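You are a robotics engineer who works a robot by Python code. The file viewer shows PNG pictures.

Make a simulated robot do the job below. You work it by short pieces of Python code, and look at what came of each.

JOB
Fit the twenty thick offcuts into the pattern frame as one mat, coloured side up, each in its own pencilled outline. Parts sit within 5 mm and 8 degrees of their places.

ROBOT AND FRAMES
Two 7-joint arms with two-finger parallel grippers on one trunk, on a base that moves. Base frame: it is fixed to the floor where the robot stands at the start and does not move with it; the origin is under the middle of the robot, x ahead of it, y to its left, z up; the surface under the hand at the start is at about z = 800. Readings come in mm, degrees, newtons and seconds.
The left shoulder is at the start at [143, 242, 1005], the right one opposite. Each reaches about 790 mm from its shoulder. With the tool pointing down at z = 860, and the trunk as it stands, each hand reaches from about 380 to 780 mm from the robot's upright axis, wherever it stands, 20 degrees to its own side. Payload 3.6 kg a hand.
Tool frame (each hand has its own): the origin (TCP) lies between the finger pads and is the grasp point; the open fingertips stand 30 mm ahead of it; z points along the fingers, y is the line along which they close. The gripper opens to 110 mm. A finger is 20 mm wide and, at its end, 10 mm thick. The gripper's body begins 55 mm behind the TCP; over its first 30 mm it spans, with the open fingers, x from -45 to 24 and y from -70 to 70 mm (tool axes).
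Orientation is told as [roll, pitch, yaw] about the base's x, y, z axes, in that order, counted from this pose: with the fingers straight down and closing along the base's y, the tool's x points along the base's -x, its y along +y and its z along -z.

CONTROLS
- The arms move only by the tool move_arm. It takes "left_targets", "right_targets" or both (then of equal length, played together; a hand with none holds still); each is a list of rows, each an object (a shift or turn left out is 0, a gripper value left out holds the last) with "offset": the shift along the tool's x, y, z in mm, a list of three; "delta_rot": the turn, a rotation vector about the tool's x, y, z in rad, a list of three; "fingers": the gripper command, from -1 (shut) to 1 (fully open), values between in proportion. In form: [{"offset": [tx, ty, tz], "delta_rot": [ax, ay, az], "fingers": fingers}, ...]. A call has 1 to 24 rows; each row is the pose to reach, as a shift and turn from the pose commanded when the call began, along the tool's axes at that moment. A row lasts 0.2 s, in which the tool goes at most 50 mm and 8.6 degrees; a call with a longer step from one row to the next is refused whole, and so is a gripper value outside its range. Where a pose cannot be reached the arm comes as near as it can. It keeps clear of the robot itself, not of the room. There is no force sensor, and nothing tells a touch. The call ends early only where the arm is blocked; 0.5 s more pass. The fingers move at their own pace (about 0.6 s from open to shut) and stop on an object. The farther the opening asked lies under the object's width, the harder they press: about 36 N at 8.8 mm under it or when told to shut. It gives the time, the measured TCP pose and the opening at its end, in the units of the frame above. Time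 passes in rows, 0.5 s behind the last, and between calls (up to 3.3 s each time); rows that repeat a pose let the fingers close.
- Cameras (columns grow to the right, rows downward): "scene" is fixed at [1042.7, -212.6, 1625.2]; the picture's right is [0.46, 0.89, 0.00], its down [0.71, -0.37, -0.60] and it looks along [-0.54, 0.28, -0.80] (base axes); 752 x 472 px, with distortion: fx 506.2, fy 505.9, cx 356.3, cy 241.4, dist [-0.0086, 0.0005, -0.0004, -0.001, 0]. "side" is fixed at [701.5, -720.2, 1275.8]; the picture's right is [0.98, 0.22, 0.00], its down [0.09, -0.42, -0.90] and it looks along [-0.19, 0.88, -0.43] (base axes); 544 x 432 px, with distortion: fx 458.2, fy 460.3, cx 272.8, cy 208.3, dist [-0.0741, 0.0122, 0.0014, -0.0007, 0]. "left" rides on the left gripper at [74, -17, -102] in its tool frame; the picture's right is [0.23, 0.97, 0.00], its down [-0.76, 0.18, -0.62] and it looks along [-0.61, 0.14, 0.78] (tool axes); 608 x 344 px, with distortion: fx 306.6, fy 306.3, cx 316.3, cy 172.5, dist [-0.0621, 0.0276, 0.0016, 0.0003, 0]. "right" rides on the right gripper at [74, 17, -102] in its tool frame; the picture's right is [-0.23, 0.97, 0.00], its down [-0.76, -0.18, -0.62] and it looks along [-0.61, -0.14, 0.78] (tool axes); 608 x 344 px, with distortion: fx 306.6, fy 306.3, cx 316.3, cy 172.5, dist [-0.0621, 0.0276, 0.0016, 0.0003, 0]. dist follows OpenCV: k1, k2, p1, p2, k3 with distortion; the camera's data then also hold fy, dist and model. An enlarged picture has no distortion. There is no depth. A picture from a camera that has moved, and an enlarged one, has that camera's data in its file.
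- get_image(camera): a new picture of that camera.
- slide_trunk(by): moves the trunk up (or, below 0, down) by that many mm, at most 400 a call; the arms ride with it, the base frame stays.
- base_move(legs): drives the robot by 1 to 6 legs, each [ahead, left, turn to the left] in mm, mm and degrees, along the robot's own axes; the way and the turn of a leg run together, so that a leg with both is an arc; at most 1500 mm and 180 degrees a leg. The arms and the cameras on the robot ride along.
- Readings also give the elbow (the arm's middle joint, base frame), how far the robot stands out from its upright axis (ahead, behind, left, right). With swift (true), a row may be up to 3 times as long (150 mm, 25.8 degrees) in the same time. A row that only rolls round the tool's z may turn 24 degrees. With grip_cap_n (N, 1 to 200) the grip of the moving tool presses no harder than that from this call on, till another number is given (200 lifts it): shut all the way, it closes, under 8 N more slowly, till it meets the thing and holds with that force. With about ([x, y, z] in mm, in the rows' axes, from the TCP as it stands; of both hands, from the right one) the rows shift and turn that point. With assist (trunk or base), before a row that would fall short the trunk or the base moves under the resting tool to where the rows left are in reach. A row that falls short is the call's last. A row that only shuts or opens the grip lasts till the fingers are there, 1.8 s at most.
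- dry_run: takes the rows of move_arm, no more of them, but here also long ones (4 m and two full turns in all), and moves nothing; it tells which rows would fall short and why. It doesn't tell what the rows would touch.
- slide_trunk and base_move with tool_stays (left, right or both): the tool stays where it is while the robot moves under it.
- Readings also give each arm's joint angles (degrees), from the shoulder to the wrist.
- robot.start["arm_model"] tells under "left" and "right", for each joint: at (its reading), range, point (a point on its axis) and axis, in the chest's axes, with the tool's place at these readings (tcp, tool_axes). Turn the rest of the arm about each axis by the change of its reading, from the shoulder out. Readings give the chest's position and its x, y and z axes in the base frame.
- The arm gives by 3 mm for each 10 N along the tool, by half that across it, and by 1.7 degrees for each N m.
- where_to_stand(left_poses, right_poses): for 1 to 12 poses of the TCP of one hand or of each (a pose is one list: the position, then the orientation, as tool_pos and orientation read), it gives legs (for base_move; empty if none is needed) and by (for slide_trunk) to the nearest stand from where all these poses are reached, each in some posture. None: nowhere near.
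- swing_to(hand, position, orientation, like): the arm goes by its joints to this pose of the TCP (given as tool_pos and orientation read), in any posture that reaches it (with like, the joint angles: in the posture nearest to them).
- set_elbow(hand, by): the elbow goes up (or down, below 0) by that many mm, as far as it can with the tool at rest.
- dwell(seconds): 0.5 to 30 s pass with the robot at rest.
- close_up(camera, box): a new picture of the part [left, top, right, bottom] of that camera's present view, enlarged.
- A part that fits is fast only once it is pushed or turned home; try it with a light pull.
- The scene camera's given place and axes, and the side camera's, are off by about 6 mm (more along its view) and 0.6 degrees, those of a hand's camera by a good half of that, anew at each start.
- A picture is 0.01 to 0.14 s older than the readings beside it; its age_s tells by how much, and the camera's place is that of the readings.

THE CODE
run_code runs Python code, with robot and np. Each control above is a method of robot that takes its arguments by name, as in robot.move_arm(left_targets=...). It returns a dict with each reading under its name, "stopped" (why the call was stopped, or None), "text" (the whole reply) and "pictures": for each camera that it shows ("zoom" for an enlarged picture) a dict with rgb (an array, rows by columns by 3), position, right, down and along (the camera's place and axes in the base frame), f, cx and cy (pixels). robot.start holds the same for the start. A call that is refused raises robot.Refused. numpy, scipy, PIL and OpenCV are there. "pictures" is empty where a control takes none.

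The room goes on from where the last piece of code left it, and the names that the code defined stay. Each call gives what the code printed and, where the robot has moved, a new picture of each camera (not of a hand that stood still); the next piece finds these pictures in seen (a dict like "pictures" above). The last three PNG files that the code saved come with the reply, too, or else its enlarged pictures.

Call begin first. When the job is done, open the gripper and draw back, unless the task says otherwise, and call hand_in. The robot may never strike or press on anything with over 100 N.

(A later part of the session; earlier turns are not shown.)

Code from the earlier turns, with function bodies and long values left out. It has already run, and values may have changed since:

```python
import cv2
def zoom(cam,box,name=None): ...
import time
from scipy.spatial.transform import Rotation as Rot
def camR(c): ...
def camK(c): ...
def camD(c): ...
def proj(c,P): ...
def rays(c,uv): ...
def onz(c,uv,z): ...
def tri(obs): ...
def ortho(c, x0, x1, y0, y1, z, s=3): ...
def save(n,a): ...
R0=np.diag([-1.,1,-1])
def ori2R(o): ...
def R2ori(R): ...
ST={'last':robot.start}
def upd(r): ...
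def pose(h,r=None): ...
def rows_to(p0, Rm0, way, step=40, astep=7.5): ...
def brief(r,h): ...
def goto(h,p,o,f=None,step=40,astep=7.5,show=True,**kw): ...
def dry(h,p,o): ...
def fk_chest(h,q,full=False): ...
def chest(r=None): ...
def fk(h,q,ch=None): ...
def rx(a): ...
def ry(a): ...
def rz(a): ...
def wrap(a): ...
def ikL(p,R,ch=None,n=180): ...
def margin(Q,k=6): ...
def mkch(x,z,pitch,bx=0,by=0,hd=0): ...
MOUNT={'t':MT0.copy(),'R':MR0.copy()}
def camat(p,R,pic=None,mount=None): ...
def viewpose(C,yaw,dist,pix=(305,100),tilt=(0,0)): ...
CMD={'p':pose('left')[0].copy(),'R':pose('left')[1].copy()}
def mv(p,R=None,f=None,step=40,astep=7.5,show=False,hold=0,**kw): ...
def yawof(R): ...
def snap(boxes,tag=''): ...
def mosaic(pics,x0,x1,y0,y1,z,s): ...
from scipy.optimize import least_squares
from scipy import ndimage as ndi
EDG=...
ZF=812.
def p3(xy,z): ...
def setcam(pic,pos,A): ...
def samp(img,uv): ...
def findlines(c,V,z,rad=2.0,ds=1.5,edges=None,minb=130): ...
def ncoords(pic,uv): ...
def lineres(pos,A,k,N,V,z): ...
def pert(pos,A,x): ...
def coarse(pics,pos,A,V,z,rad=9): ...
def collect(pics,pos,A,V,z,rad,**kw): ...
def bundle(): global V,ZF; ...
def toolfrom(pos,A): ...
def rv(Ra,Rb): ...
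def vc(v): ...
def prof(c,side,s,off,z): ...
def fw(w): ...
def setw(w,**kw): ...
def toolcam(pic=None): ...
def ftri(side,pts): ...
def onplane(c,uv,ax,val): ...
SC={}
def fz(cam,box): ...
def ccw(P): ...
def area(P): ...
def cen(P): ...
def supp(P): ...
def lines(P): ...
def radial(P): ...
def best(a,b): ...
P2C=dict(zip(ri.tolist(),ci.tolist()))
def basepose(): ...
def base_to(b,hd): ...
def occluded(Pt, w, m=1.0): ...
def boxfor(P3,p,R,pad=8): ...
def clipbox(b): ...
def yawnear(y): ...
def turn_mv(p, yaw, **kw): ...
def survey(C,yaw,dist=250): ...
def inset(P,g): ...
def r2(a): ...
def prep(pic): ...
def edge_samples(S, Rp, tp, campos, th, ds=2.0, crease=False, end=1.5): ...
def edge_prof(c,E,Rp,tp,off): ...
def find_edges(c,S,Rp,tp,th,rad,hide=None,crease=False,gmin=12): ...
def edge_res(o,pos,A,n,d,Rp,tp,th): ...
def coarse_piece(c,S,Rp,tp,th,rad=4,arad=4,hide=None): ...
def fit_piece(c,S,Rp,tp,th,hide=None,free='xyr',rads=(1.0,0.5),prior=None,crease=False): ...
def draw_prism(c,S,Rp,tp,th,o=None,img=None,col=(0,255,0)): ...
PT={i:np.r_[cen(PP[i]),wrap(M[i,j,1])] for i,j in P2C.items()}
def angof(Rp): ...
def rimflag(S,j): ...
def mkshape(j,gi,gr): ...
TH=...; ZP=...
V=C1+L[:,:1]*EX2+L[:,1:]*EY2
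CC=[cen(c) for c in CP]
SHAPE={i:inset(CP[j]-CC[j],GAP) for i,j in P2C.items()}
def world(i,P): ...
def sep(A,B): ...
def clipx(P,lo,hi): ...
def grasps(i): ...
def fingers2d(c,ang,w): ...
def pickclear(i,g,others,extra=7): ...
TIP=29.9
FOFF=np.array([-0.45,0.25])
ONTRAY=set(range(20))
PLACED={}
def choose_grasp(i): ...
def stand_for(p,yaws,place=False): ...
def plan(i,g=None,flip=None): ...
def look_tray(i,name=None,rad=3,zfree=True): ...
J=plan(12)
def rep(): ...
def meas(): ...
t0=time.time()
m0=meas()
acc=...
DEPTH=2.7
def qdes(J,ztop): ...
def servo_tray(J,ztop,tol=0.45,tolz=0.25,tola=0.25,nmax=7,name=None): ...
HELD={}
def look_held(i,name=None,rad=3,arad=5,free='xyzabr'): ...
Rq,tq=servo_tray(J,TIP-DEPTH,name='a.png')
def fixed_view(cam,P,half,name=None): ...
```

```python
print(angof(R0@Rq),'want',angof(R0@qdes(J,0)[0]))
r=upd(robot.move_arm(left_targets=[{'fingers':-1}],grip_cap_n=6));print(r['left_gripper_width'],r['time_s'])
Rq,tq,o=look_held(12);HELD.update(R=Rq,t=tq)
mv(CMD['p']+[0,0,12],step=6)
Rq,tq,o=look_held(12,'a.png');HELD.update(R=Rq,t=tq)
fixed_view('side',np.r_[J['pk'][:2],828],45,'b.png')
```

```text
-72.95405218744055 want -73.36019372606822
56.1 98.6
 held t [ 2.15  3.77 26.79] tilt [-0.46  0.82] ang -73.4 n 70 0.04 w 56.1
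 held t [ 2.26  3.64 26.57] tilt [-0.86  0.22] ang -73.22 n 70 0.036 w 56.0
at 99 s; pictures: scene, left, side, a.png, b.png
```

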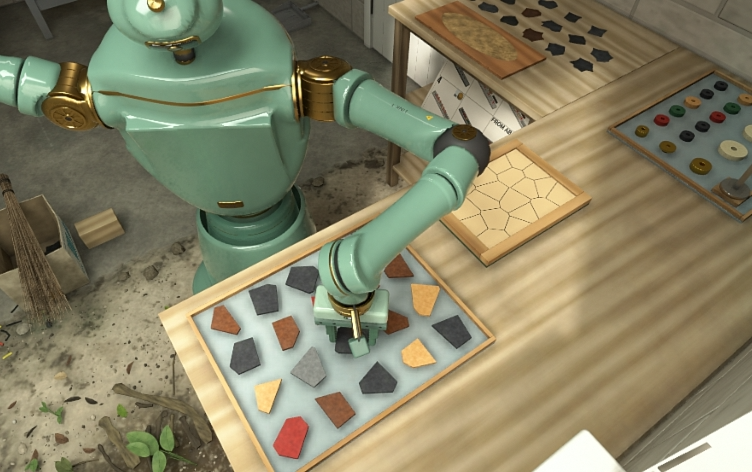

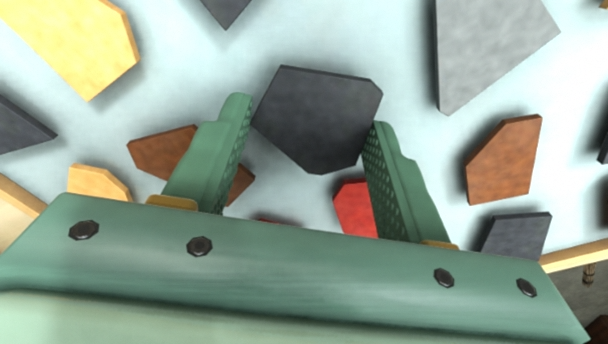

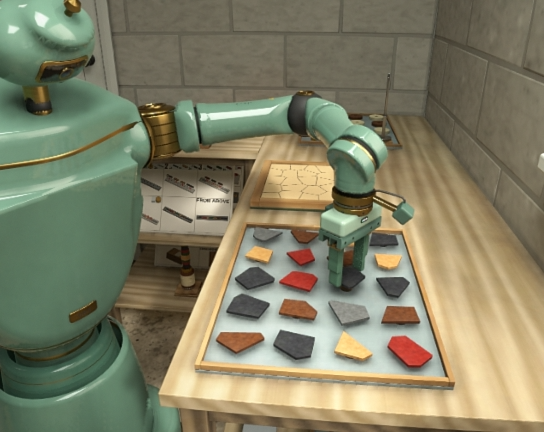

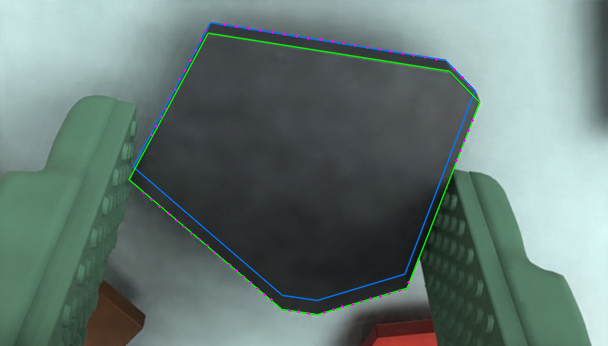

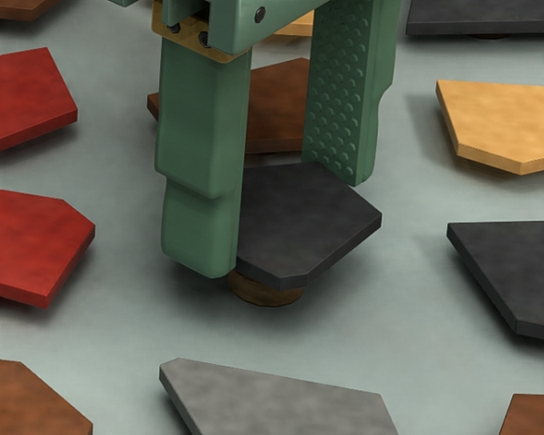

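```python
def fit_piece(c,S,Rp,tp,th,hide=None,free='xyr',rads=(1.0,0.5),prior=None,crease=False):
    n,d=lines(S);pos,A=np.array(c['position']),camR(c)
    idx=['xyzabr'.index(a) for a in free];Ri,ti=Rp,tp;x=np.zeros(len(idx))
    pw=np.array([(prior or {}).get(a,0) for a in free])
    def app(x):
        y=np.zeros(6);y[idx]=x;return Ri@Rot.from_rotvec(np.radians(y[3:])).as_matrix(),ti+Ri@y[:3]
    for rad in rads:
        o=find_edges(c,S,Rp,tp,th,rad,hide,crease)
        def f(x):
            r=edge_res(o,pos,A,n,d,*app(x),th)/0.15;return np.r_[r/(1+r*r)**0.4,x*pw]
        s=least_squares(f,x);x=s.x;Rp,tp=app(x)
    o['res']=edge_res(o,pos,A,n,d,Rp,tp,th);return Rp,tp,o
def look_held(i,name=None,rad=3,arad=5,tiltw=6):
    w=ST['last']['left_gripper_width'];Rq,tq=HELD['R'],HELD['t']
    q=zoom('left',[float(b) for b in clipbox(boxfor(p3(SHAPE[i],0)@Rq.T+tq,np.zeros(3),np.eye(3),12))]);prep(q);c=toolcam(q)
    hide=lambda X:occluded(X,w,1.5)
    if rad>0: Rq,tq=coarse_piece(c,SHAPE[i],Rq,tq,TH,rad,arad,hide)
    Rq,tq,o=fit_piece(c,SHAPE[i],Rq,tq,TH,hide,'xyzabr',(1.0,0.6,0.4),prior={'a':tiltw,'b':tiltw})
    if name: save(name,draw_prism(c,SHAPE[i],Rq,tq,TH,o))
    print(' held t',tq.round(2),'tilt',np.degrees(Rq[:2,2]).round(2),'ang',angof(R0@Rq).round(2),'n',len(o['k']),np.median(np.abs(o['res'])).round(3),'w',w)
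    return Rq,tq,o
HELD['R']=Rot.from_rotvec(np.radians([-0.1,0.6,0])).as_matrix()@R0.T@rz(np.radians(-73.3))
Rq,tq,o=look_held(12);HELD.update(R=Rq,t=tq)
ONTRAY.discard(12)
mv(np.r_[CMD['p'][:2],905],step=25)
base_to(J['b2'],J['h2'])
turn_mv(np.r_[J['pl'][:2],905],J['y2'],step=30)
mv(np.r_[J['pl'][:2],ZF+TIP+20],step=20,show=True)
Rq,tq,o=look_held(12);HELD.update(R=Rq,t=tq)
q=zoom('left',[125,0,490,208],'a.png')
```

```text
held t [ 2.21  3.59 26.71] tilt [-0.73 -0.02] ang -73.17 n 70 0.035 w 56.0
left [580.1, 345.8, 869.4] [0.1, 0.1, 73.3] w 56.0 q [124.9, 46.6, -105.0, 92.7, -112.0, 104.1, -105.3] stop None t 106.8
 held t [ 2.2   3.63 26.75] tilt [-0.8  -0.17] ang -73.21 n 70 0.031 w 56.0
at 107 s; pictures: scene, right, left, side, a.png
```

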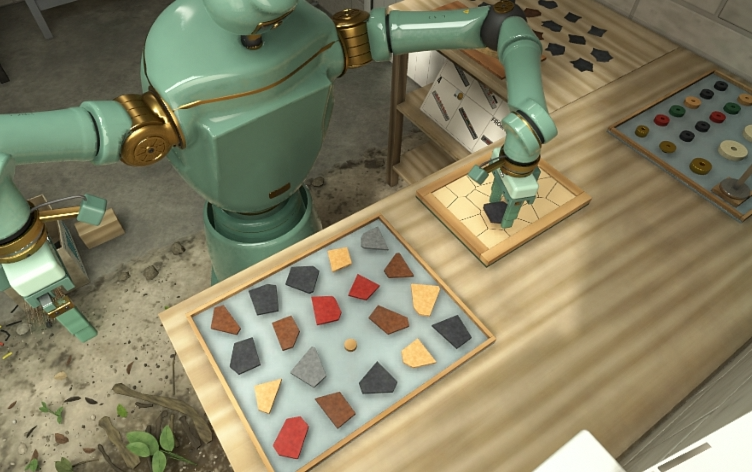

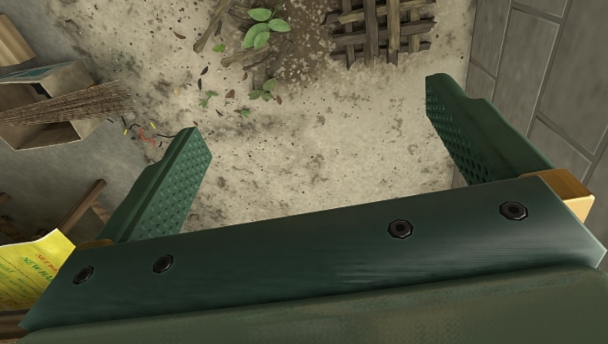

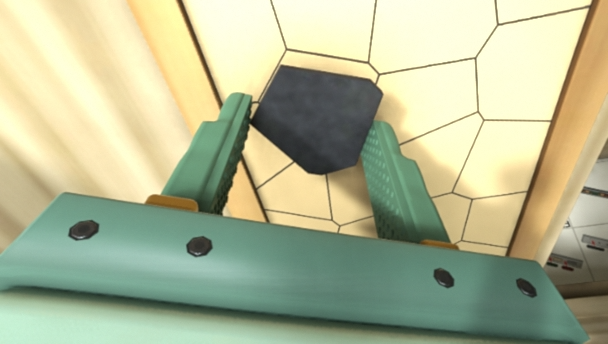

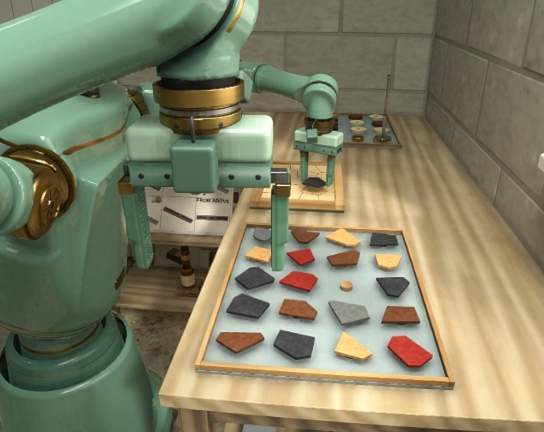

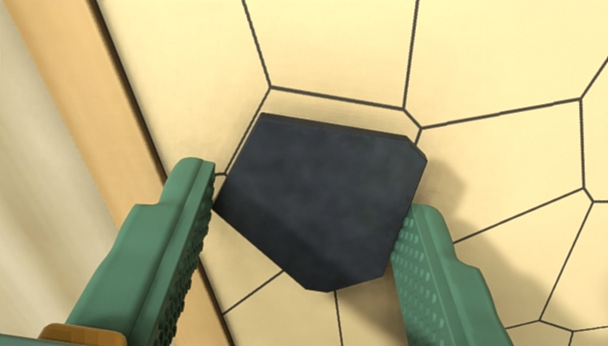

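```python
b0,h0=basepose()
try:
    r=upd(robot.swing_to(hand='right',position=[*map(float,b0+r2(h0)@[220,-600]),1080],orientation=[0,0,float(h0-120)]));brief(r,'right');print(r['right_elbow'],r['chest position'])
except robot.Refused as e: print(e)
ZT=4.8   # top of a laid piece over the floor
def prism_hides(X,campos,S,Rp,tp,th,m=0.4):
    n,d=lines(S);Xl=(X-tp)@Rp;cl=Rp.T@(campos-tp);D=cl-Xl
    N=np.r_[np.c_[n,np.zeros(len(n))],[[0,0,1],[0,0,-1]]];dd=np.r_[d+m,0.0,th]
    a=Xl@N.T-dd;b=D@N.T
    with np.errstate(divide='ignore',invalid='ignore'): t=-a/b
    t0=np.where(b<0,t,-np.inf).max(1);t1=np.where(b>0,t,np.inf).min(1)
    return np.maximum(t0,1e-4)<t1
def placedRT(i): P=PLACED[i];return rz(np.radians(P[2])),np.r_[P[:2],ZF+ZT]
def scene_hide(p,R,w,campos,skip=None,floor=False,held=True,m=1.2):
    def hide(X):
        h=occluded((X-p)@R,w,m)
        if held and HELD: h|=prism_hides(X,campos,SHAPE[HELD['i']],R@HELD['R'],p+R@HELD['t']+[0,0,0.3],TH+0.8,m)
        if floor:
            for i in PLACED:
                if i!=skip: h|=prism_hides(X,campos,SHAPE[i],*placedRT(i),TH+0.5,1.3)
        return h
    return hide
LS=[]
for k,(i,j) in enumerate(EDG):
    a,b=V[i],V[j];Ln=np.linalg.norm(b-a);t=(b-a)/Ln
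    for s in np.arange(2.5,Ln-(5 if j>=24 else 2.5),1.5): LS.append((k,*(a+s*t),-t[1],t[0]))
LS=np.array(LS)
def line_prof(c,Ls,off):
    g=prep(c)[1];P=Ls[:,None,1:3]+off[None,:,None]*Ls[:,None,3:5];T=np.c_[Ls[:,4],-Ls[:,3]][:,None,:]
    return sum(samp(g,proj(c,p3(P+e*T,ZF))) for e in (-.5,0,.5))/3
def line_obs(c,Ls,rad):
    off=np.arange(-rad-1.2,rad+1.21,0.1);I=line_prof(c,Ls,off);out=[]
    for l_,row in zip(Ls,I):
        if np.isnan(row).any(): continue
        m=12+np.argmin(row[12:-12]);l,r_=row[m-12:m-8].mean(),row[m+9:m+13].mean();bg=min(l,r_)
        if bg<70 or abs(l-r_)>0.15*bg or row[m]>0.8*bg: continue
        w=np.clip(np.linspace(l,r_,19)-row[m-9:m+10]-0.05*bg,0,None);o=(w*off[m-9:m+10]).sum()/w.sum()
        out.append((l_[0],*(l_[1:3]+o*l_[3:5])))
    out=np.array(out).reshape(-1,3)
    return out[:,0].astype(int),proj(c,p3(out[:,1:],ZF)).reshape(-1,2)
def top_samples(i,campos,hide,P=None):
    S=SHAPE[i];Rp,tp=placedRT(i) if P is None else (rz(np.radians(P[2])),np.r_[P[:2],ZF+ZT]);n,d=lines(S);cl=Rp.T@(campos-tp);out=[]
    for k in range(len(S)):
        a,b=S[k],S[(k+1)%len(S)];Ln=np.linalg.norm(b-a);fac=(n[k]@cl[:2]-d[k])/cl[2]
        if Ln<5 or -0.02<fac<0.28: continue
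        for s in np.arange(2,Ln-2,2.0): out.append((k,0,*(a+(b-a)*s/Ln),0,*n[k],0,fac))
    E=np.array(out).reshape(-1,9)
    if len(E): E=E[~hide(E[:,2:5]@Rp.T+tp)]
    return E,Rp,tp
def inimg(c,X,m=4):
    u=proj(c,X);h,w=c['rgb'].shape[:2];return (u[:,0]>m)&(u[:,0]<w-m)&(u[:,1]>m)&(u[:,1]<h-m)&((X-c['position'])@np.array(c['along'])>20)
def top_obs(c,E,Rp,tp,rad,gmin=10):
    off=np.arange(-rad-.1,rad+.101,0.05);G=edge_prof(c,E,Rp,tp,off);ok=~np.isnan(G).any(1);E=E[ok];G=G[ok]
    m=G.argmax(1);ok=(m>1)&(m<len(off)-2)&(G.max(1)>gmin);E,G,m=E[ok],G[ok],m[ok];i=np.arange(len(m))
    a,b,cc=G[i,m-2],G[i,m],G[i,m+2];o=off[m]+0.1*0.5*(a-cc)/np.minimum(a-2*b+cc,-1e-6)
    uv=proj(c,(E[:,2:5]+o[:,None]*E[:,5:8])@Rp.T+tp).reshape(-1,2)
    return {'k':E[:,0].astype(int),'l':E[:,1],'N':ncoords(c,uv),'g':b,'uv':uv,'fac':E[:,8]}
LOC={'dp':np.zeros(3)}
def localize(pics,guess=None,rad=2.5,skip=(),name=None,verbose=False):
    pr,Rr=pose('left');w=ST['last']['left_gripper_width']
    p,R=(pr.copy(),Rr) if guess is None else (np.array(guess,float),Rr)
    for q in pics: prep(q)
    def sets(p,R,m):
        out=[]
        for q in pics:
            c=camat(p,R,q);X=p3(LS[:,1:3],ZF);Ls=LS[inimg(c,X)];Ls=Ls[~scene_hide(p,R,w,c['position'],floor=True,m=m+1)(p3(Ls[:,1:3],ZF))];Ps=[]
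            for i in PLACED:
                if i in skip: continue
                E,Rp,tp=top_samples(i,c['position'],scene_hide(p,R,w,c['position'],m=m))
                if len(E): E=E[inimg(c,E[:,2:5]@Rp.T+tp)]
                if len(E): Ps.append((i,E,Rp,tp))
            out.append((c,Ls,Ps))
        return out
    if rad>0:
        g=np.arange(-rad,rad+.01,0.15);X=np.stack(np.meshgrid(g,g,indexing='ij'),-1).reshape(-1,2);Rr_=rad*1.42+0.5;off=np.arange(-Rr_,Rr_,0.1);score=np.zeros(len(X))
        def acc(G,Nn):
            idx=np.clip(np.round((X@Nn.T+Rr_)/0.1).astype(int),0,len(off)-1);return G[np.arange(len(Nn))[None],idx].sum(1)
        for c,Ls,Ps in sets(p,R,2.0):
            if len(Ls):
                I=line_prof(c,Ls,off);G=np.nan_to_num(np.clip(np.minimum(np.roll(I,9,1),np.roll(I,-9,1))-I,0,None)/np.maximum(I,40));score+=acc(ndi.gaussian_filter1d(np.minimum(G,1),2,axis=1),Ls[:,3:5])*12
            for i,E,Rp,tp in Ps:
                G=np.sqrt(ndi.gaussian_filter1d(np.nan_to_num(edge_prof(c,E,Rp,tp,off)),2,axis=1));score+=acc(G,(E[:,5:8]@Rp.T)[:,:2])
        p=p-np.r_[X[score.argmax()],0]
    for rd in (0.8,0.45,0.4):
        obsL=[];obsP=[]
        for c,Ls,Ps in sets(p,R,1.2):
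            if len(Ls):
                k,uv=line_obs(c,Ls,rd)
                if len(k): obsL.append((k,ncoords(c,uv),uv,c))
            for i,E,Rp,tp in Ps:
                o=top_obs(c,E,Rp,tp,min(rd,0.55))
                if len(o['k']): obsP.append((i,o,lines(SHAPE[i]),Rp,tp,c))
        def f(x,det=False):
            pp=p+x[:3];RR=Rot.from_rotvec(np.radians(x[3:])).as_matrix()@R;pos=pp+RR@MOUNT['t'];A=MOUNT['R']@RR.T
            rl=np.concatenate([lineres(pos,A,k,N,V,ZF) for k,N,_,_ in obsL]+[[]])
            rp=np.concatenate([edge_res(o,pos,A,*nd,Rp,tp,TH) for i,o,nd,Rp,tp,_ in obsP]+[[]])
            if det: return pp,RR,rl,rp
            a=rl/0.12;b=rp/0.2
            return np.r_[a/(1+a*a)**0.35,0.5*b/(1+b*b)**0.35,(pp-pr)/0.8,rv(RR,Rr)/0.08]
        s=least_squares(f,np.zeros(6));p,R,rl,rp=f(s.x,True)
    sd=np.sqrt(np.diag(np.linalg.inv(s.jac.T@s.jac)))
    info='lines %d/%.2f edges %d/%.2f sd %s vs read %s %s'%(len(rl),np.median(np.abs(rl)) if len(rl) else 0,len(rp),np.median(np.abs(rp)) if len(rp) else 0,sd[:3].round(2),(p-pr).round(1),rv(R,Rr).round(2))
    if verbose: print(' loc',info)
    LOC.update(p=p,R=R,info=info,sd=sd,nl=len(rl),np=len(rp),pics=pics,obsL=obsL,obsP=obsP,cmd=CMD['p'].copy())
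    if name: save(name,draw_loc())
    return p,R
def draw_loc(k=0,sc=2):
    q=LOC['pics'][k];c=camat(LOC['p'],LOC['R'],q);img=cv2.resize(q['rgb'],None,fx=sc,fy=sc,interpolation=cv2.INTER_CUBIC)
    pt=lambda u:tuple(np.round((u+0.5)*sc-0.5).astype(int).tolist())
    for kk,N,uv,cc in LOC['obsL']:
        if cc['rgb'] is q['rgb']:
            for u in uv: cv2.circle(img,pt(u),1,(255,0,255),-1)
    for i,o,nd,Rp,tp,cc in LOC['obsP']:
        if cc['rgb'] is q['rgb']:
            for u in o['uv']: cv2.circle(img,pt(u),1,(0,255,255),-1)
    return img
WIDE=[125,0,490,208]
def heldworld(p,R): return R@HELD['R'],p+R@HELD['t']
CMD['p'],CMD['R']=CMD['p'],CMD['R']
t0=time.time();p,R=localize([zoom('left',WIDE)],name='a.png',verbose=True);print(time.time()-t0)
Rw,tw=heldworld(p,R);print(tw-np.r_[CC[11],ZF],angof(Rw),np.degrees(Rw[:2,2]))
```

```text
right [363.4, -575.3, 1079.0] [-0.1, 0.0, -109.9] w 110.0 q [72.6, 136.6, -38.9, 96.0, -114.0, 139.7, -137.4] stop None t 109.2
[109.3, -487.0, 1163.1] [162.2, -1.1, 1023.9]
 loc lines 223/0.01 edges 0/0.00 sd [0.03 0.04 0.08] vs read [-0.2  0.9  0.9] [-0.04  0.02 -0.11]
2.060229539871216
[ 1.29360043  0.36483536 23.0198774 ] 0.1699315118093706 [0.55951345 0.92639024]
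at 109 s; pictures: scene, right, side, a.png
```

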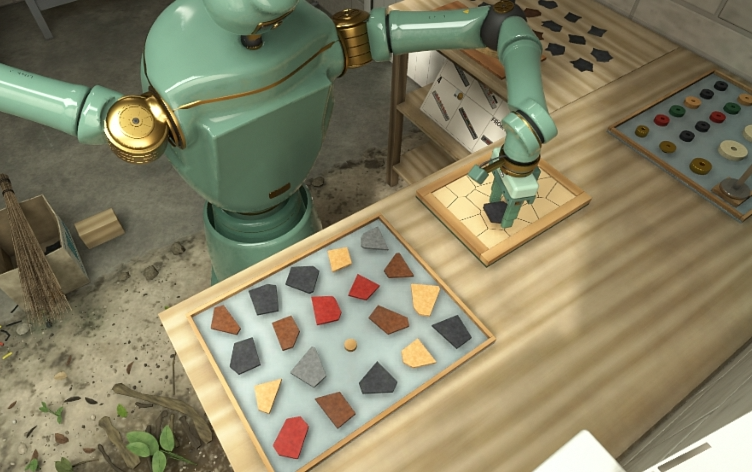

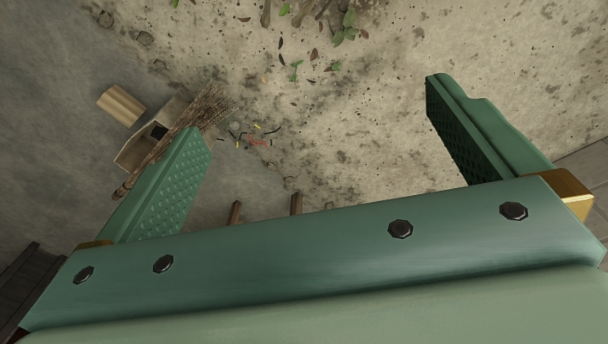

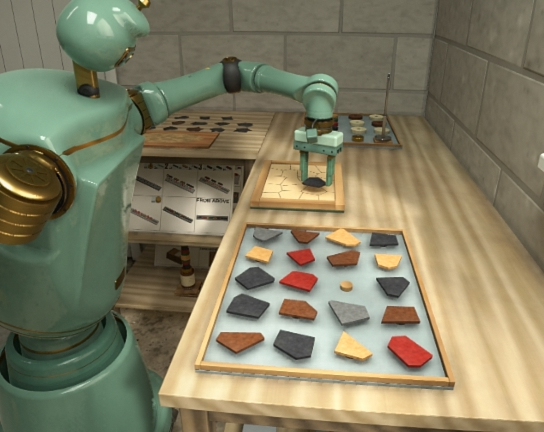

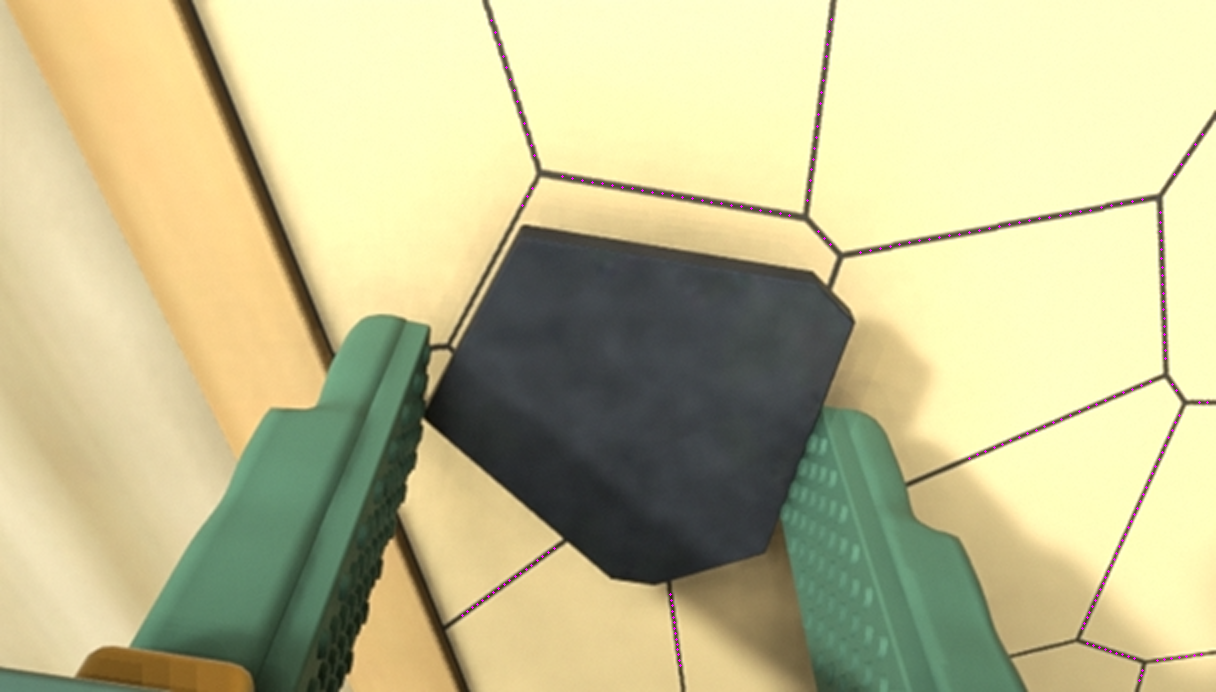

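```python
def relocate(rad=1.5,name=None,skip=()):
    # guess: last fix plus the commanded change
    g=LOC['p']+CMD['p']-LOC['cmd'];pr=pose('left')[0]
    if np.abs(g-pr).max()>3: g=pr;rad=max(rad,2.5)
    return localize([zoom('left',WIDE)],guess=g,rad=rad,name=name,skip=skip)
def place_err(p,R,tgt):
    Rw,tw=heldworld(p,R);mid=tw-Rw[:,2]*TH*0.7
    return np.r_[tgt[:2]-mid[:2],wrap(tgt[2]-angof(Rw))]
def tipz(p,R): return min((p+R@[sx*10,sy*(ST['last']['left_gripper_width']/2+3),TIP])[2] for sx in (-1,1) for sy in (-1,1))-ZF
def botz(p,R):
    Rw,tw=heldworld(p,R);return (p3(SHAPE[HELD['i']],-ZT)@Rw.T+tw)[:,2].min()-ZF
def servo_place(tgt,ztip,tol=0.25,tolz=0.35,tola=0.3,nmax=8,first=None,name=None,verbose=False):
    p,R=first or relocate()
    for it in range(nmax+1):
        e=place_err(p,R,tgt);dz=ztip-tipz(p,R)
        if verbose: print('   ',it,e.round(2),round(dz,2),LOC['info'])
        if (np.hypot(*e[:2])<tol and abs(dz)<tolz and abs(e[2])<tola) or it==nmax: break
        d=np.r_[e[:2],dz];gain=1.0 if np.abs(d).max()>1.5 else 0.75
        da=e[2]*(1 if abs(e[2])>1 else 0.7) if abs(e[2])>0.6*tola else 0
        tw=heldworld(p,R)[1];Rz_=rz(np.radians(da))
        mv(CMD['p']+d*gain+(Rz_@(p-tw)-(p-tw)),Rz_@CMD['R'],step=8)
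        p,R=relocate()
    print(' servo',it,'err',e.round(2),'tip',tipz(p,R).round(2),'bottom',botz(p,R).round(2),'tooltilt',np.degrees(R[:2,2]).round(2),LOC['info'])
    if name: save(name,draw_loc())
    return p,R,e
tgt=np.r_[CC[11],0]
p,R,e=servo_place(tgt,8.5,verbose=True,first=(p,R))
p,R,e=servo_place(tgt,5.6,verbose=True,first=(p,R))
Rw,tw=heldworld(p,R);ims=[]
for cam in ('scene','side'):
    c=fixed_view(cam,tw,35);prep(c)
    hide=lambda X:np.zeros(len(X),bool)
    R2,t2,o=fit_piece(c,SHAPE[12],Rw,tw,TH,None,'xyr',(0.8,0.6))
    d=(tw-c['position']);print(cam,'shift',(t2-tw).round(2),'view slope',(d[:2]/-d[2]).round(2),len(o['k']),np.median(np.abs(o['res'])).round(2))
    save('a.png' if cam=='scene' else 'b.png',draw_prism(c,SHAPE[12],Rw,tw,TH,o))
```

```text
0 [-1.26 -0.31 -0.17] -11.25 lines 223/0.01 edges 0/0.00 sd [0.03 0.04 0.08] vs read [-0.2  0.9  0.9] [-0.04  0.02 -0.11]
    1 [ 0.3  -0.07 -0.14] 0.2 lines 191/0.01 edges 0/0.00 sd [0.03 0.04 0.08] vs read [ 1.3 -0.6  0.6] [-0.15  0.05  0.05]
    2 [-0.13 -0.18 -0.15] 0.79 lines 187/0.01 edges 0/0.00 sd [0.03 0.04 0.08] vs read [-0.3  0.2  0.6] [-0.08  0.03 -0.03]
    3 [ 0.17  0.34 -0.15] 0.09 lines 190/0.01 edges 0/0.00 sd [0.03 0.04 0.08] vs read [0.2 0.6 0.2] [-0.09  0.01 -0.03]
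    4 [-0.02  0.18 -0.15] -0.15 lines 193/0.01 edges 0/0.00 sd [0.03 0.04 0.08] vs read [0.1 0.6 0.1] [-0.08  0.02  0.06]
 servo 4 err [-0.02  0.18 -0.15] tip 8.65 bottom 6.59 tooltilt [-0.15 -0.15] lines 193/0.01 edges 0/0.00 sd [0.03 0.04 0.08] vs read [0.1 0.6 0.1] [-0.08  0.02  0.06]
    0 [-0.02  0.18 -0.15] -3.05 lines 193/0.01 edges 0/0.00 sd [0.03 0.04 0.08] vs read [0.1 0.6 0.1] [-0.08  0.02  0.06]
    1 [ 0.14 -0.27 -0.15] -0.65 lines 185/0.01 edges 0/0.00 sd [0.03 0.04 0.08] vs read [ 0.3 -0.7  0.4] [-0.08  0.    0.06]
    2 [-0.31 -0.29 -0.15] -0.06 lines 182/0.01 edges 0/0.00 sd [0.03 0.05 0.08] vs read [ 0.1 -0.1 -0.4] [-0.16  0.04 -0.03]
    3 [-0.28 -0.23 -0.14] -0.12 lines 184/0.01 edges 0/0.00 sd [0.03 0.05 0.08] vs read [ 0.1 -0.2 -0.4] [-0.15  0.02  0.15]
    4 [ 0.57  0.19 -0.17] 0.56 lines 161/0.01 edges 0/0.00 sd [0.03 0.05 0.08] vs read [ 0.7 -0.8  1.4] [-0.1  -0.06 -0.02]
    5 [-0.23  0.17 -0.14] -0.1 lines 161/0.01 edges 0/0.00 sd [0.03 0.06 0.08] vs read [-0.2  0.   1. ] [-0.1  -0.05  0.06]
    6 [-0.34  0.19 -0.15] -0.26 lines 160/0.01 edges 0/0.00 sd [0.03 0.06 0.08] vs read [-0.1  0.   1.1] [-0.1  -0.05  0.06]
    7 [ 0.02 -0.26 -0.15] 0.28 lines 161/0.01 edges 0/0.00 sd [0.03 0.05 0.08] vs read [-0. -0.  1.] [-0.1  -0.06  0.07]
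    8 [ 0.06 -0.24 -0.15] 0.35 lines 162/0.01 edges 0/0.00 sd [0.03 0.05 0.08] vs read [-0.1 -0.1  1.1] [-0.1  -0.05  0.07]
 servo 8 err [ 0.06 -0.24 -0.15] tip 5.25 bottom 3.2 tooltilt [-0.17 -0.14] lines 162/0.01 edges 0/0.00 sd [0.03 0.05 0.08] vs read [-0.1 -0.1  1.1] [-0.1  -0.05  0.07]
scene shift [-0.19  0.29 -0.  ] view slope [-0.59  0.71] 55 0.09
side shift [-0.01  1.05 -0.02] view slope [-0.28  2.4 ] 77 0.18
at 115 s; pictures: scene, left, side, a.png, b.png
```

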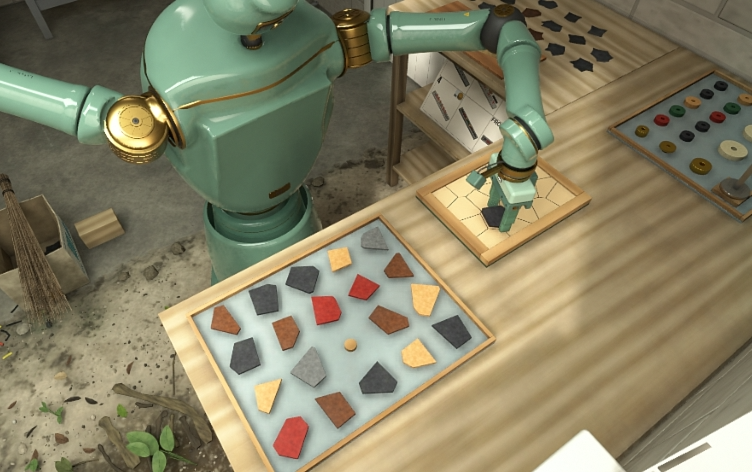

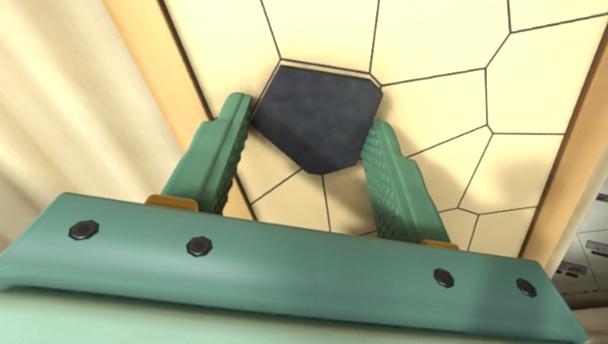

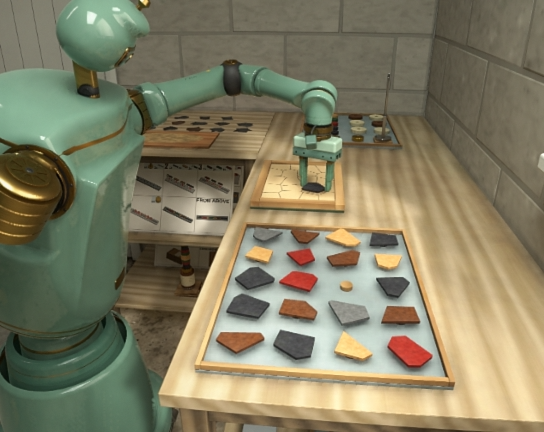

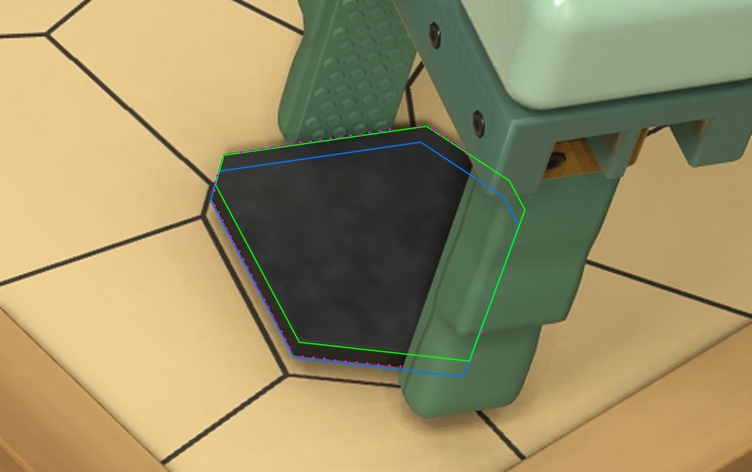

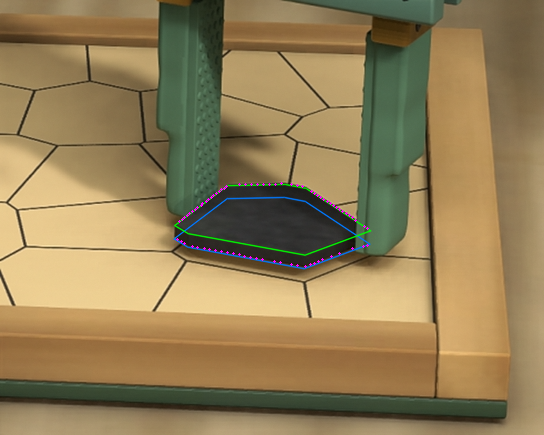

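```python
def measure_placed(i,c,hide,rad=1.5,arad=1.5,zfree=False):
    P=PLACED[i].copy();prep(c);nd=lines(SHAPE[i]);pos,A=np.array(c['position']),camR(c)
    E,Rp,tp=top_samples(i,pos,hide,P)
    if rad>0:
        Rr=rad*1.42+np.radians(arad)*40+0.5;off=np.arange(-Rr,Rr,0.1);G=np.sqrt(ndi.gaussian_filter1d(np.nan_to_num(edge_prof(c,E,Rp,tp,off)),1.5,axis=1))
        g=np.arange(-rad,rad+.01,0.15);X=np.stack(np.meshgrid(g,g,np.arange(-arad,arad+.01,0.25),indexing='ij'),-1).reshape(-1,3)
        Jm=np.c_[E[:,5],E[:,6],np.radians(-E[:,3]*E[:,5]+E[:,2]*E[:,6])];idx=np.clip(np.round((X@Jm.T+Rr)/0.1).astype(int),0,len(off)-1)
        x=X[G[np.arange(len(E))[None],idx].mean(1).argmax()];P=P+np.r_[r2(P[2])@x[:2],x[2]]
    for rd in (0.5,0.35):
        E,Rp,tp=top_samples(i,pos,hide,P);o=top_obs(c,E,Rp,tp,rd,6)
        f=lambda x:edge_res(o,pos,A,*nd,rz(np.radians(P[2]+x[2])),np.r_[P[:2]+x[:2],ZF+ZT],TH)
        s=least_squares(lambda x:np.r_[f(x),x*0.05],np.zeros(3),loss='cauchy',f_scale=0.12);o['res']=f(s.x);P=P+s.x
    return P,o
def release(J,e):
    i=J['i'];w=ST['last']['left_gripper_width']
    setw(w+6);HELD.clear();PLACED[i]=np.r_[tgt[:2]-e[:2],tgt[2]-e[2]]
    mv(CMD['p']+[0,0,14],step=7)
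pred=np.r_[tgt[:2]-e[:2],tgt[2]-e[2]]
release(J,e)
p,R=relocate(skip=(12,));print(LOC['info'])
q=zoom('left',[float(b) for b in clipbox(boxfor(p3(world(12,PLACED[12]),ZF+ZT),p,R,12))]);c=camat(p,R,q)
P,o=measure_placed(12,c,scene_hide(p,R,ST['last']['left_gripper_width'],c['position']))
print('hand',(P-pred).round(2),(P-tgt).round(2),[(k,o['fac'][o['k']==k][0].round(2),np.median(o['res'][o['k']==k]).round(2),o['g'][o['k']==k].mean().round()) for k in np.unique(o['k'])])
PLACED[12]=P;save('a.png',draw_prism(c,SHAPE[12],*placedRT(12),TH,o))
mv(np.r_[CMD['p'][:2]+[-40,60],930])
for cam in ('scene','side'):
    c=fixed_view(cam,np.r_[P[:2],ZF],35);P2,o=measure_placed(12,c,lambda X:np.zeros(len(X),bool));d=placedRT(12)[1]-c['position']
    print(cam,(P2-P).round(2),(d[:2]/-d[2]).round(2),[(int(k),float(o['fac'][o['k']==k][0].round(2)),float(np.median(o['res'][o['k']==k]).round(2))) for k in np.unique(o['k'])])
    save('b.png' if cam=='scene' else 'c.png',draw_prism(c,SHAPE[12],*placedRT(12),TH,o))
```

```text
lines 206/0.01 edges 0/0.00 sd [0.03 0.05 0.07] vs read [-0.   1.3  0.2] [-0.07  0.08  0.05]
hand [-0.04 -1.1  -0.2 ] [-0.11 -0.86 -0.05] [(np.int64(1), np.float64(-0.48), np.float64(-0.1), np.float32(298.0)), (np.int64(2), np.float64(-0.69), np.float64(-0.07), np.float32(193.0)), (np.int64(3), np.float64(-0.67), np.float64(-0.02), np.float32(181.0)), (np.int64(4), np.float64(-0.29), np.float64(-0.03), np.float32(232.0)), (np.int64(6), np.float64(0.32), np.float64(-0.17), np.float32(58.0))]
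scene [0.28 0.1  0.06] [-0.59  0.7 ] [(0, 0.85, -0.05), (2, -0.57, -0.17), (3, -0.88, -0.07), (4, -0.79, -0.02), (6, 0.52, -0.02)]
side [ 0.31 -0.81  0.08] [-0.28  2.37] [(0, 1.54, -0.03), (1, -1.27, -0.07), (2, -2.29, 0.04), (3, -2.42, 0.07), (4, -1.0, -0.04), (5, 1.32, -0.23), (6, 2.19, -0.02)]
at 117 s; pictures: scene, left, side, a.png, b.png, c.png
```

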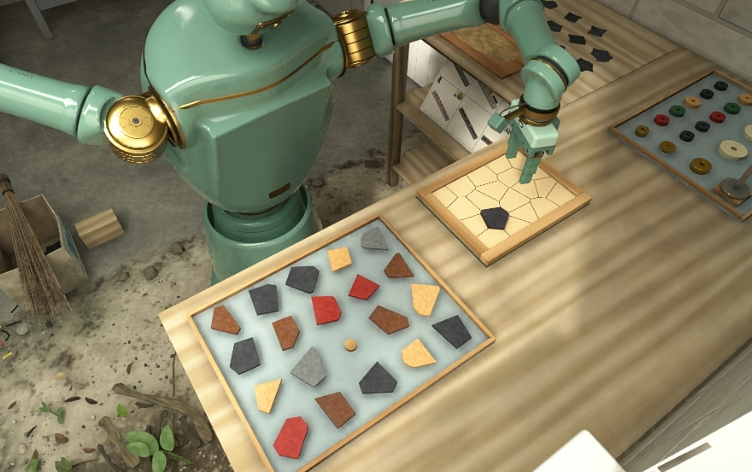

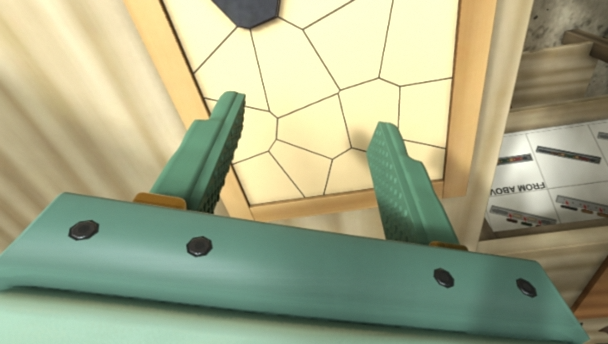

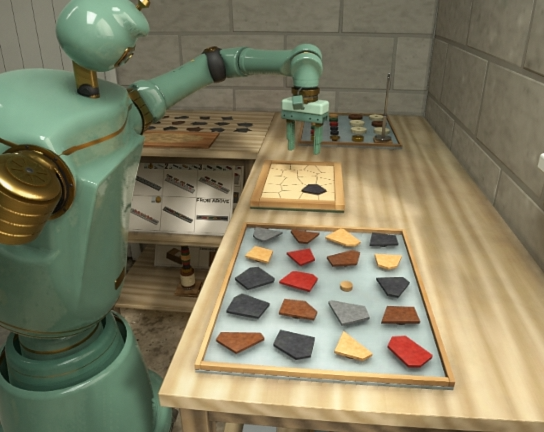

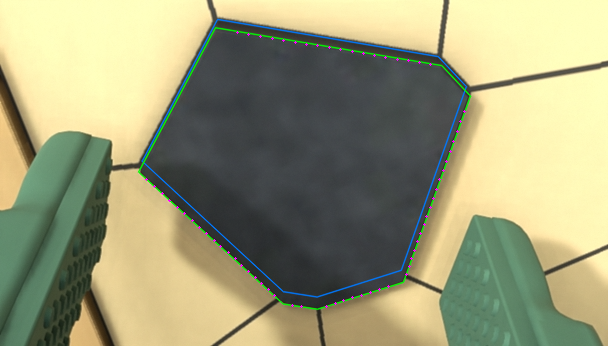

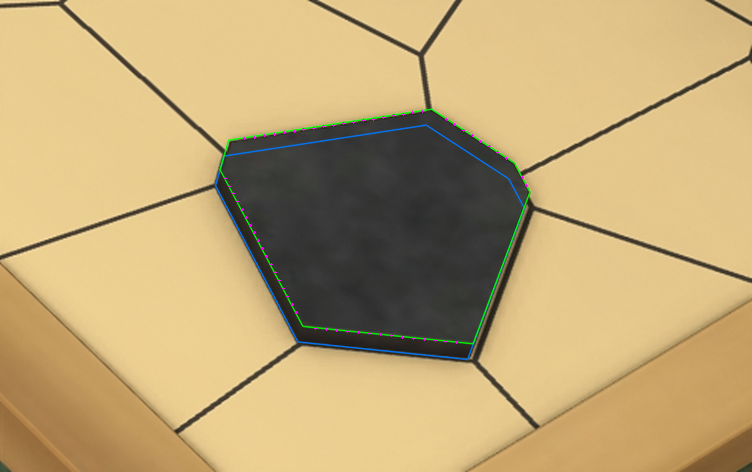

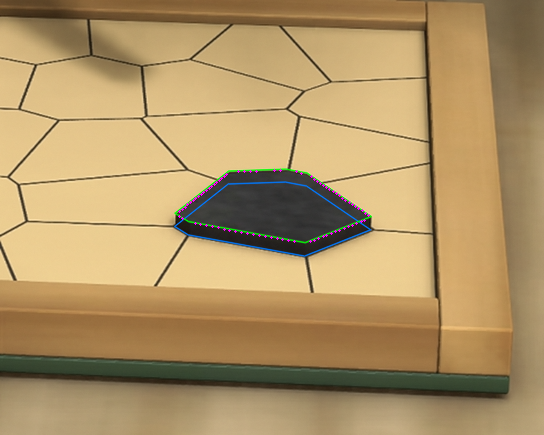

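```python
ZT=4.42;PLACED[12][:2]+=0.38*np.array([0.16,0.53]);print(PLACED[12]-tgt)
mv(np.r_[CC[11],ZF+TIP+25],[0,0,73],f=-1,step=25,hold=3)
p,R=relocate(skip=(12,))
def tipz(p,R): return min((p+R@[sx*10,sy*(ST['last']['left_gripper_width']/2+3),TIP])[2] for sx in (-1,1) for sy in (-1,1))-ZF
mv(CMD['p']+np.r_[CC[11]-p[:2],7-tipz(p,R)],step=8);p,R=relocate(skip=(12,));z0=CMD['p'][2]-tipz(p,R);print(tipz(p,R))
for k in range(7):
    mv(CMD['p']+[0,0,-0.6]);p,R=relocate(skip=(12,));print('cmd',(CMD['p'][2]-z0).round(2),'tip',tipz(p,R).round(2),(p[:2]-CC[11]).round(2),np.degrees(R[:2,2]).round(2),ST['last']['stopped'])
    if CMD['p'][2]-z0<tipz(p,R)-1.3: break
save('a.png',draw_loc());fixed_view('side',np.r_[CC[11],ZF+5],25,'b.png')
```

```text
[-0.04787506 -0.65667516 -0.04586481]
7.051294573563837
cmd 6.45 tip 6.84 [1.51 0.34] [-0.06 -0.03] None
cmd 5.85 tip 6.75 [1.48 0.33] [-0.07 -0.03] None
cmd 5.25 tip 5.06 [1.61 0.29] [-0.06 -0.02] None
cmd 4.65 tip 5.07 [1.42 0.3 ] [-0.06 -0.02] None
cmd 4.05 tip 5.13 [1.4  0.35] [-0.06 -0.02] None
cmd 3.45 tip 4.68 [ 0.78 -0.12] [-0.05 -0.02] None
cmd 2.85 tip 4.69 [ 0.98 -0.12] [-0.05 -0.02] None
at 123 s; pictures: scene, left, side, a.png, b.png
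```

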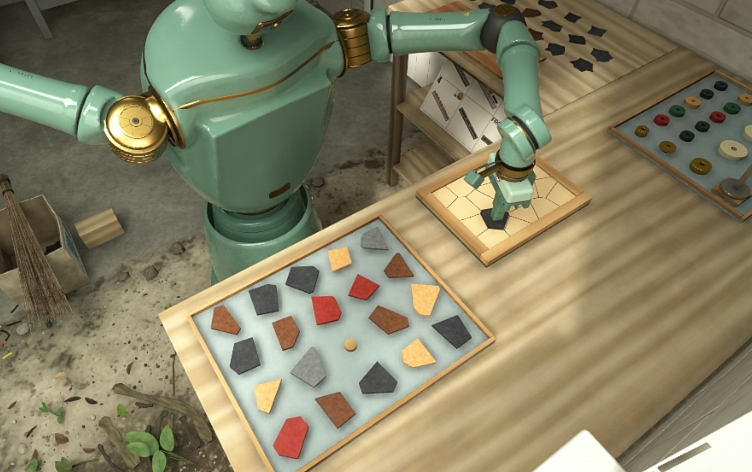

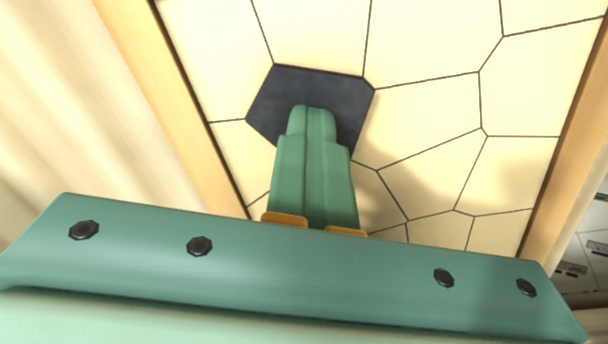

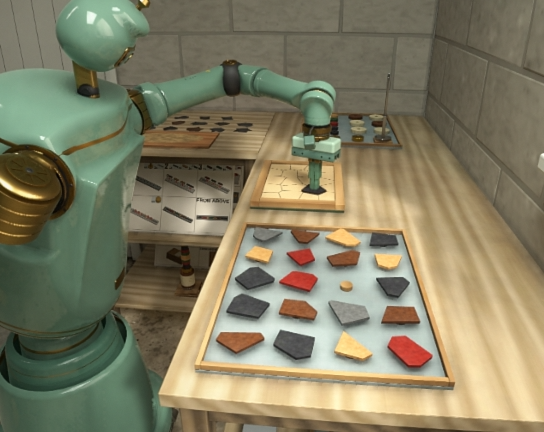

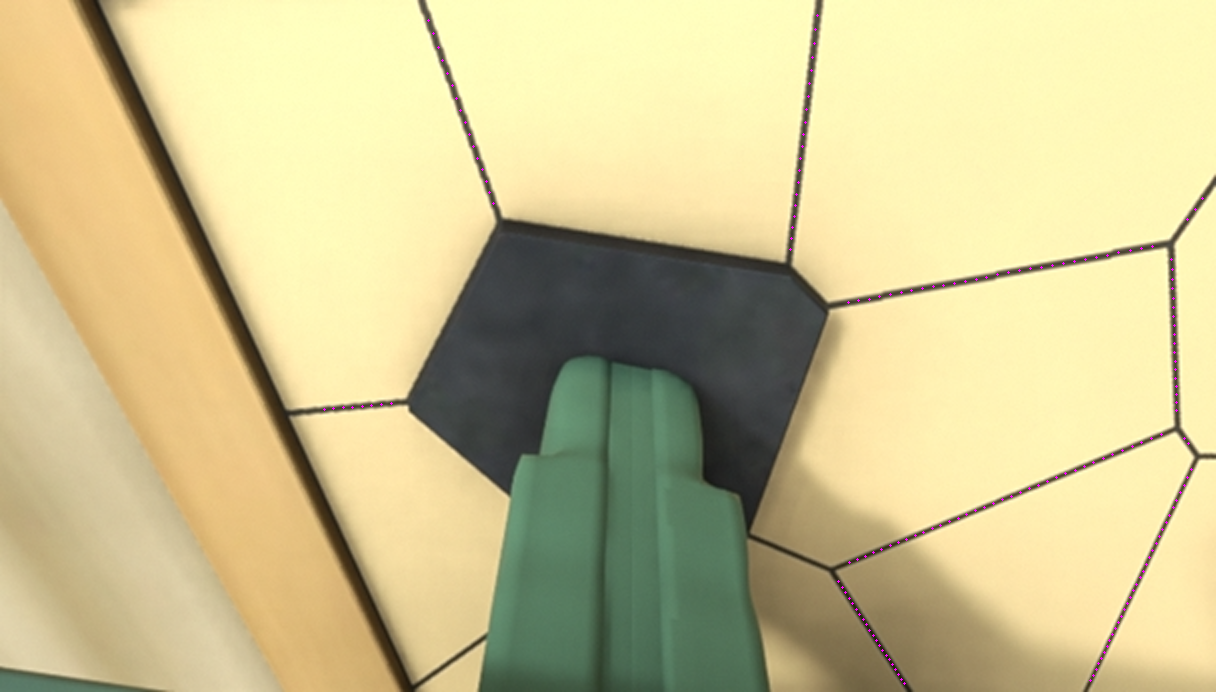

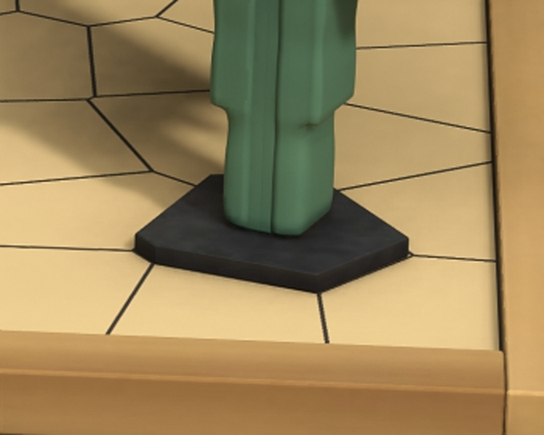

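```python
def look_placed(i,rad=1.5,arad=1.5,name=None,reloc=True,verbose=True):
    if reloc: relocate(skip=(i,))
    p,R=LOC['p'],LOC['R']
    q=zoom('left',[float(b) for b in clipbox(boxfor(p3(world(i,PLACED[i]),ZF+ZT),p,R,12))]);c=camat(p,R,q)
    P,o=measure_placed(i,c,scene_hide(p,R,ST['last']['left_gripper_width'],c['position']),rad,arad);PLACED[i]=P
    if verbose: print(' piece',i,'off',(P-np.r_[CC[P2C[i]],0]).round(2),'edges',[(int(k),int((o['k']==k).sum()),float(np.median(o['res'][o['k']==k]).round(2))) for k in np.unique(o['k'])])
    if name: save(name,draw_prism(c,SHAPE[i],*placedRT(i),TH,o))
    return P
look_placed(12);pstart=LOC['p'].copy();cs=CMD['p'].copy()
for k in range(5):
    e=CC[11]-PLACED[12][:2]
    if np.linalg.norm(e)<0.2: break
    mv(CMD['p']+np.r_[e*0.8,0]);look_placed(12);print('   cmd',(CMD['p']-cs).round(2),'hand',(LOC['p']-pstart).round(2))
mv(CMD['p']+[0,0,15],step=5);look_placed(12,name='a.png')
```

```text
piece 12 off [-0.24 -0.93 -0.08] edges [(1, 5, -0.06), (4, 13, -0.02), (6, 18, -0.01)]
 piece 12 off [-0.77 -2.6  -0.03] edges [(1, 1, -0.19), (4, 14, -0.0), (6, 18, -0.0)]
   cmd [0.19 0.75 0.  ] hand [0.05 0.33 0.03]
 piece 12 off [-0.77 -2.53 -0.  ] edges [(1, 1, 0.28), (4, 15, -0.01), (6, 18, 0.0)]
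   cmd [0.81 2.83 0.  ] hand [ 0.46  1.83 -0.01]
 piece 12 off [-0.4  -1.46 -0.  ] edges [(1, 2, -0.01), (4, 16, 0.01), (6, 18, 0.0)]
   cmd [1.42 4.85 0.  ] hand [ 1.26  4.24 -0.05]
 piece 12 off [-0.42 -1.42 -0.01] edges [(1, 2, -0.2), (4, 16, -0.01), (6, 18, -0.0)]
   cmd [1.74 6.02 0.  ] hand [ 1.57  5.52 -0.02]
 piece 12 off [-0.47 -1.41 -0.03] edges [(1, 1, -0.01), (4, 16, -0.02), (6, 18, -0.0)]
   cmd [2.08 7.15 0.  ] hand [ 1.59  5.68 -0.03]
 piece 12 off [-0.52 -0.62 -0.11] edges [(1, 1, 0.0), (4, 16, 0.0)]
at 127 s; pictures: scene, left, side, a.png
```

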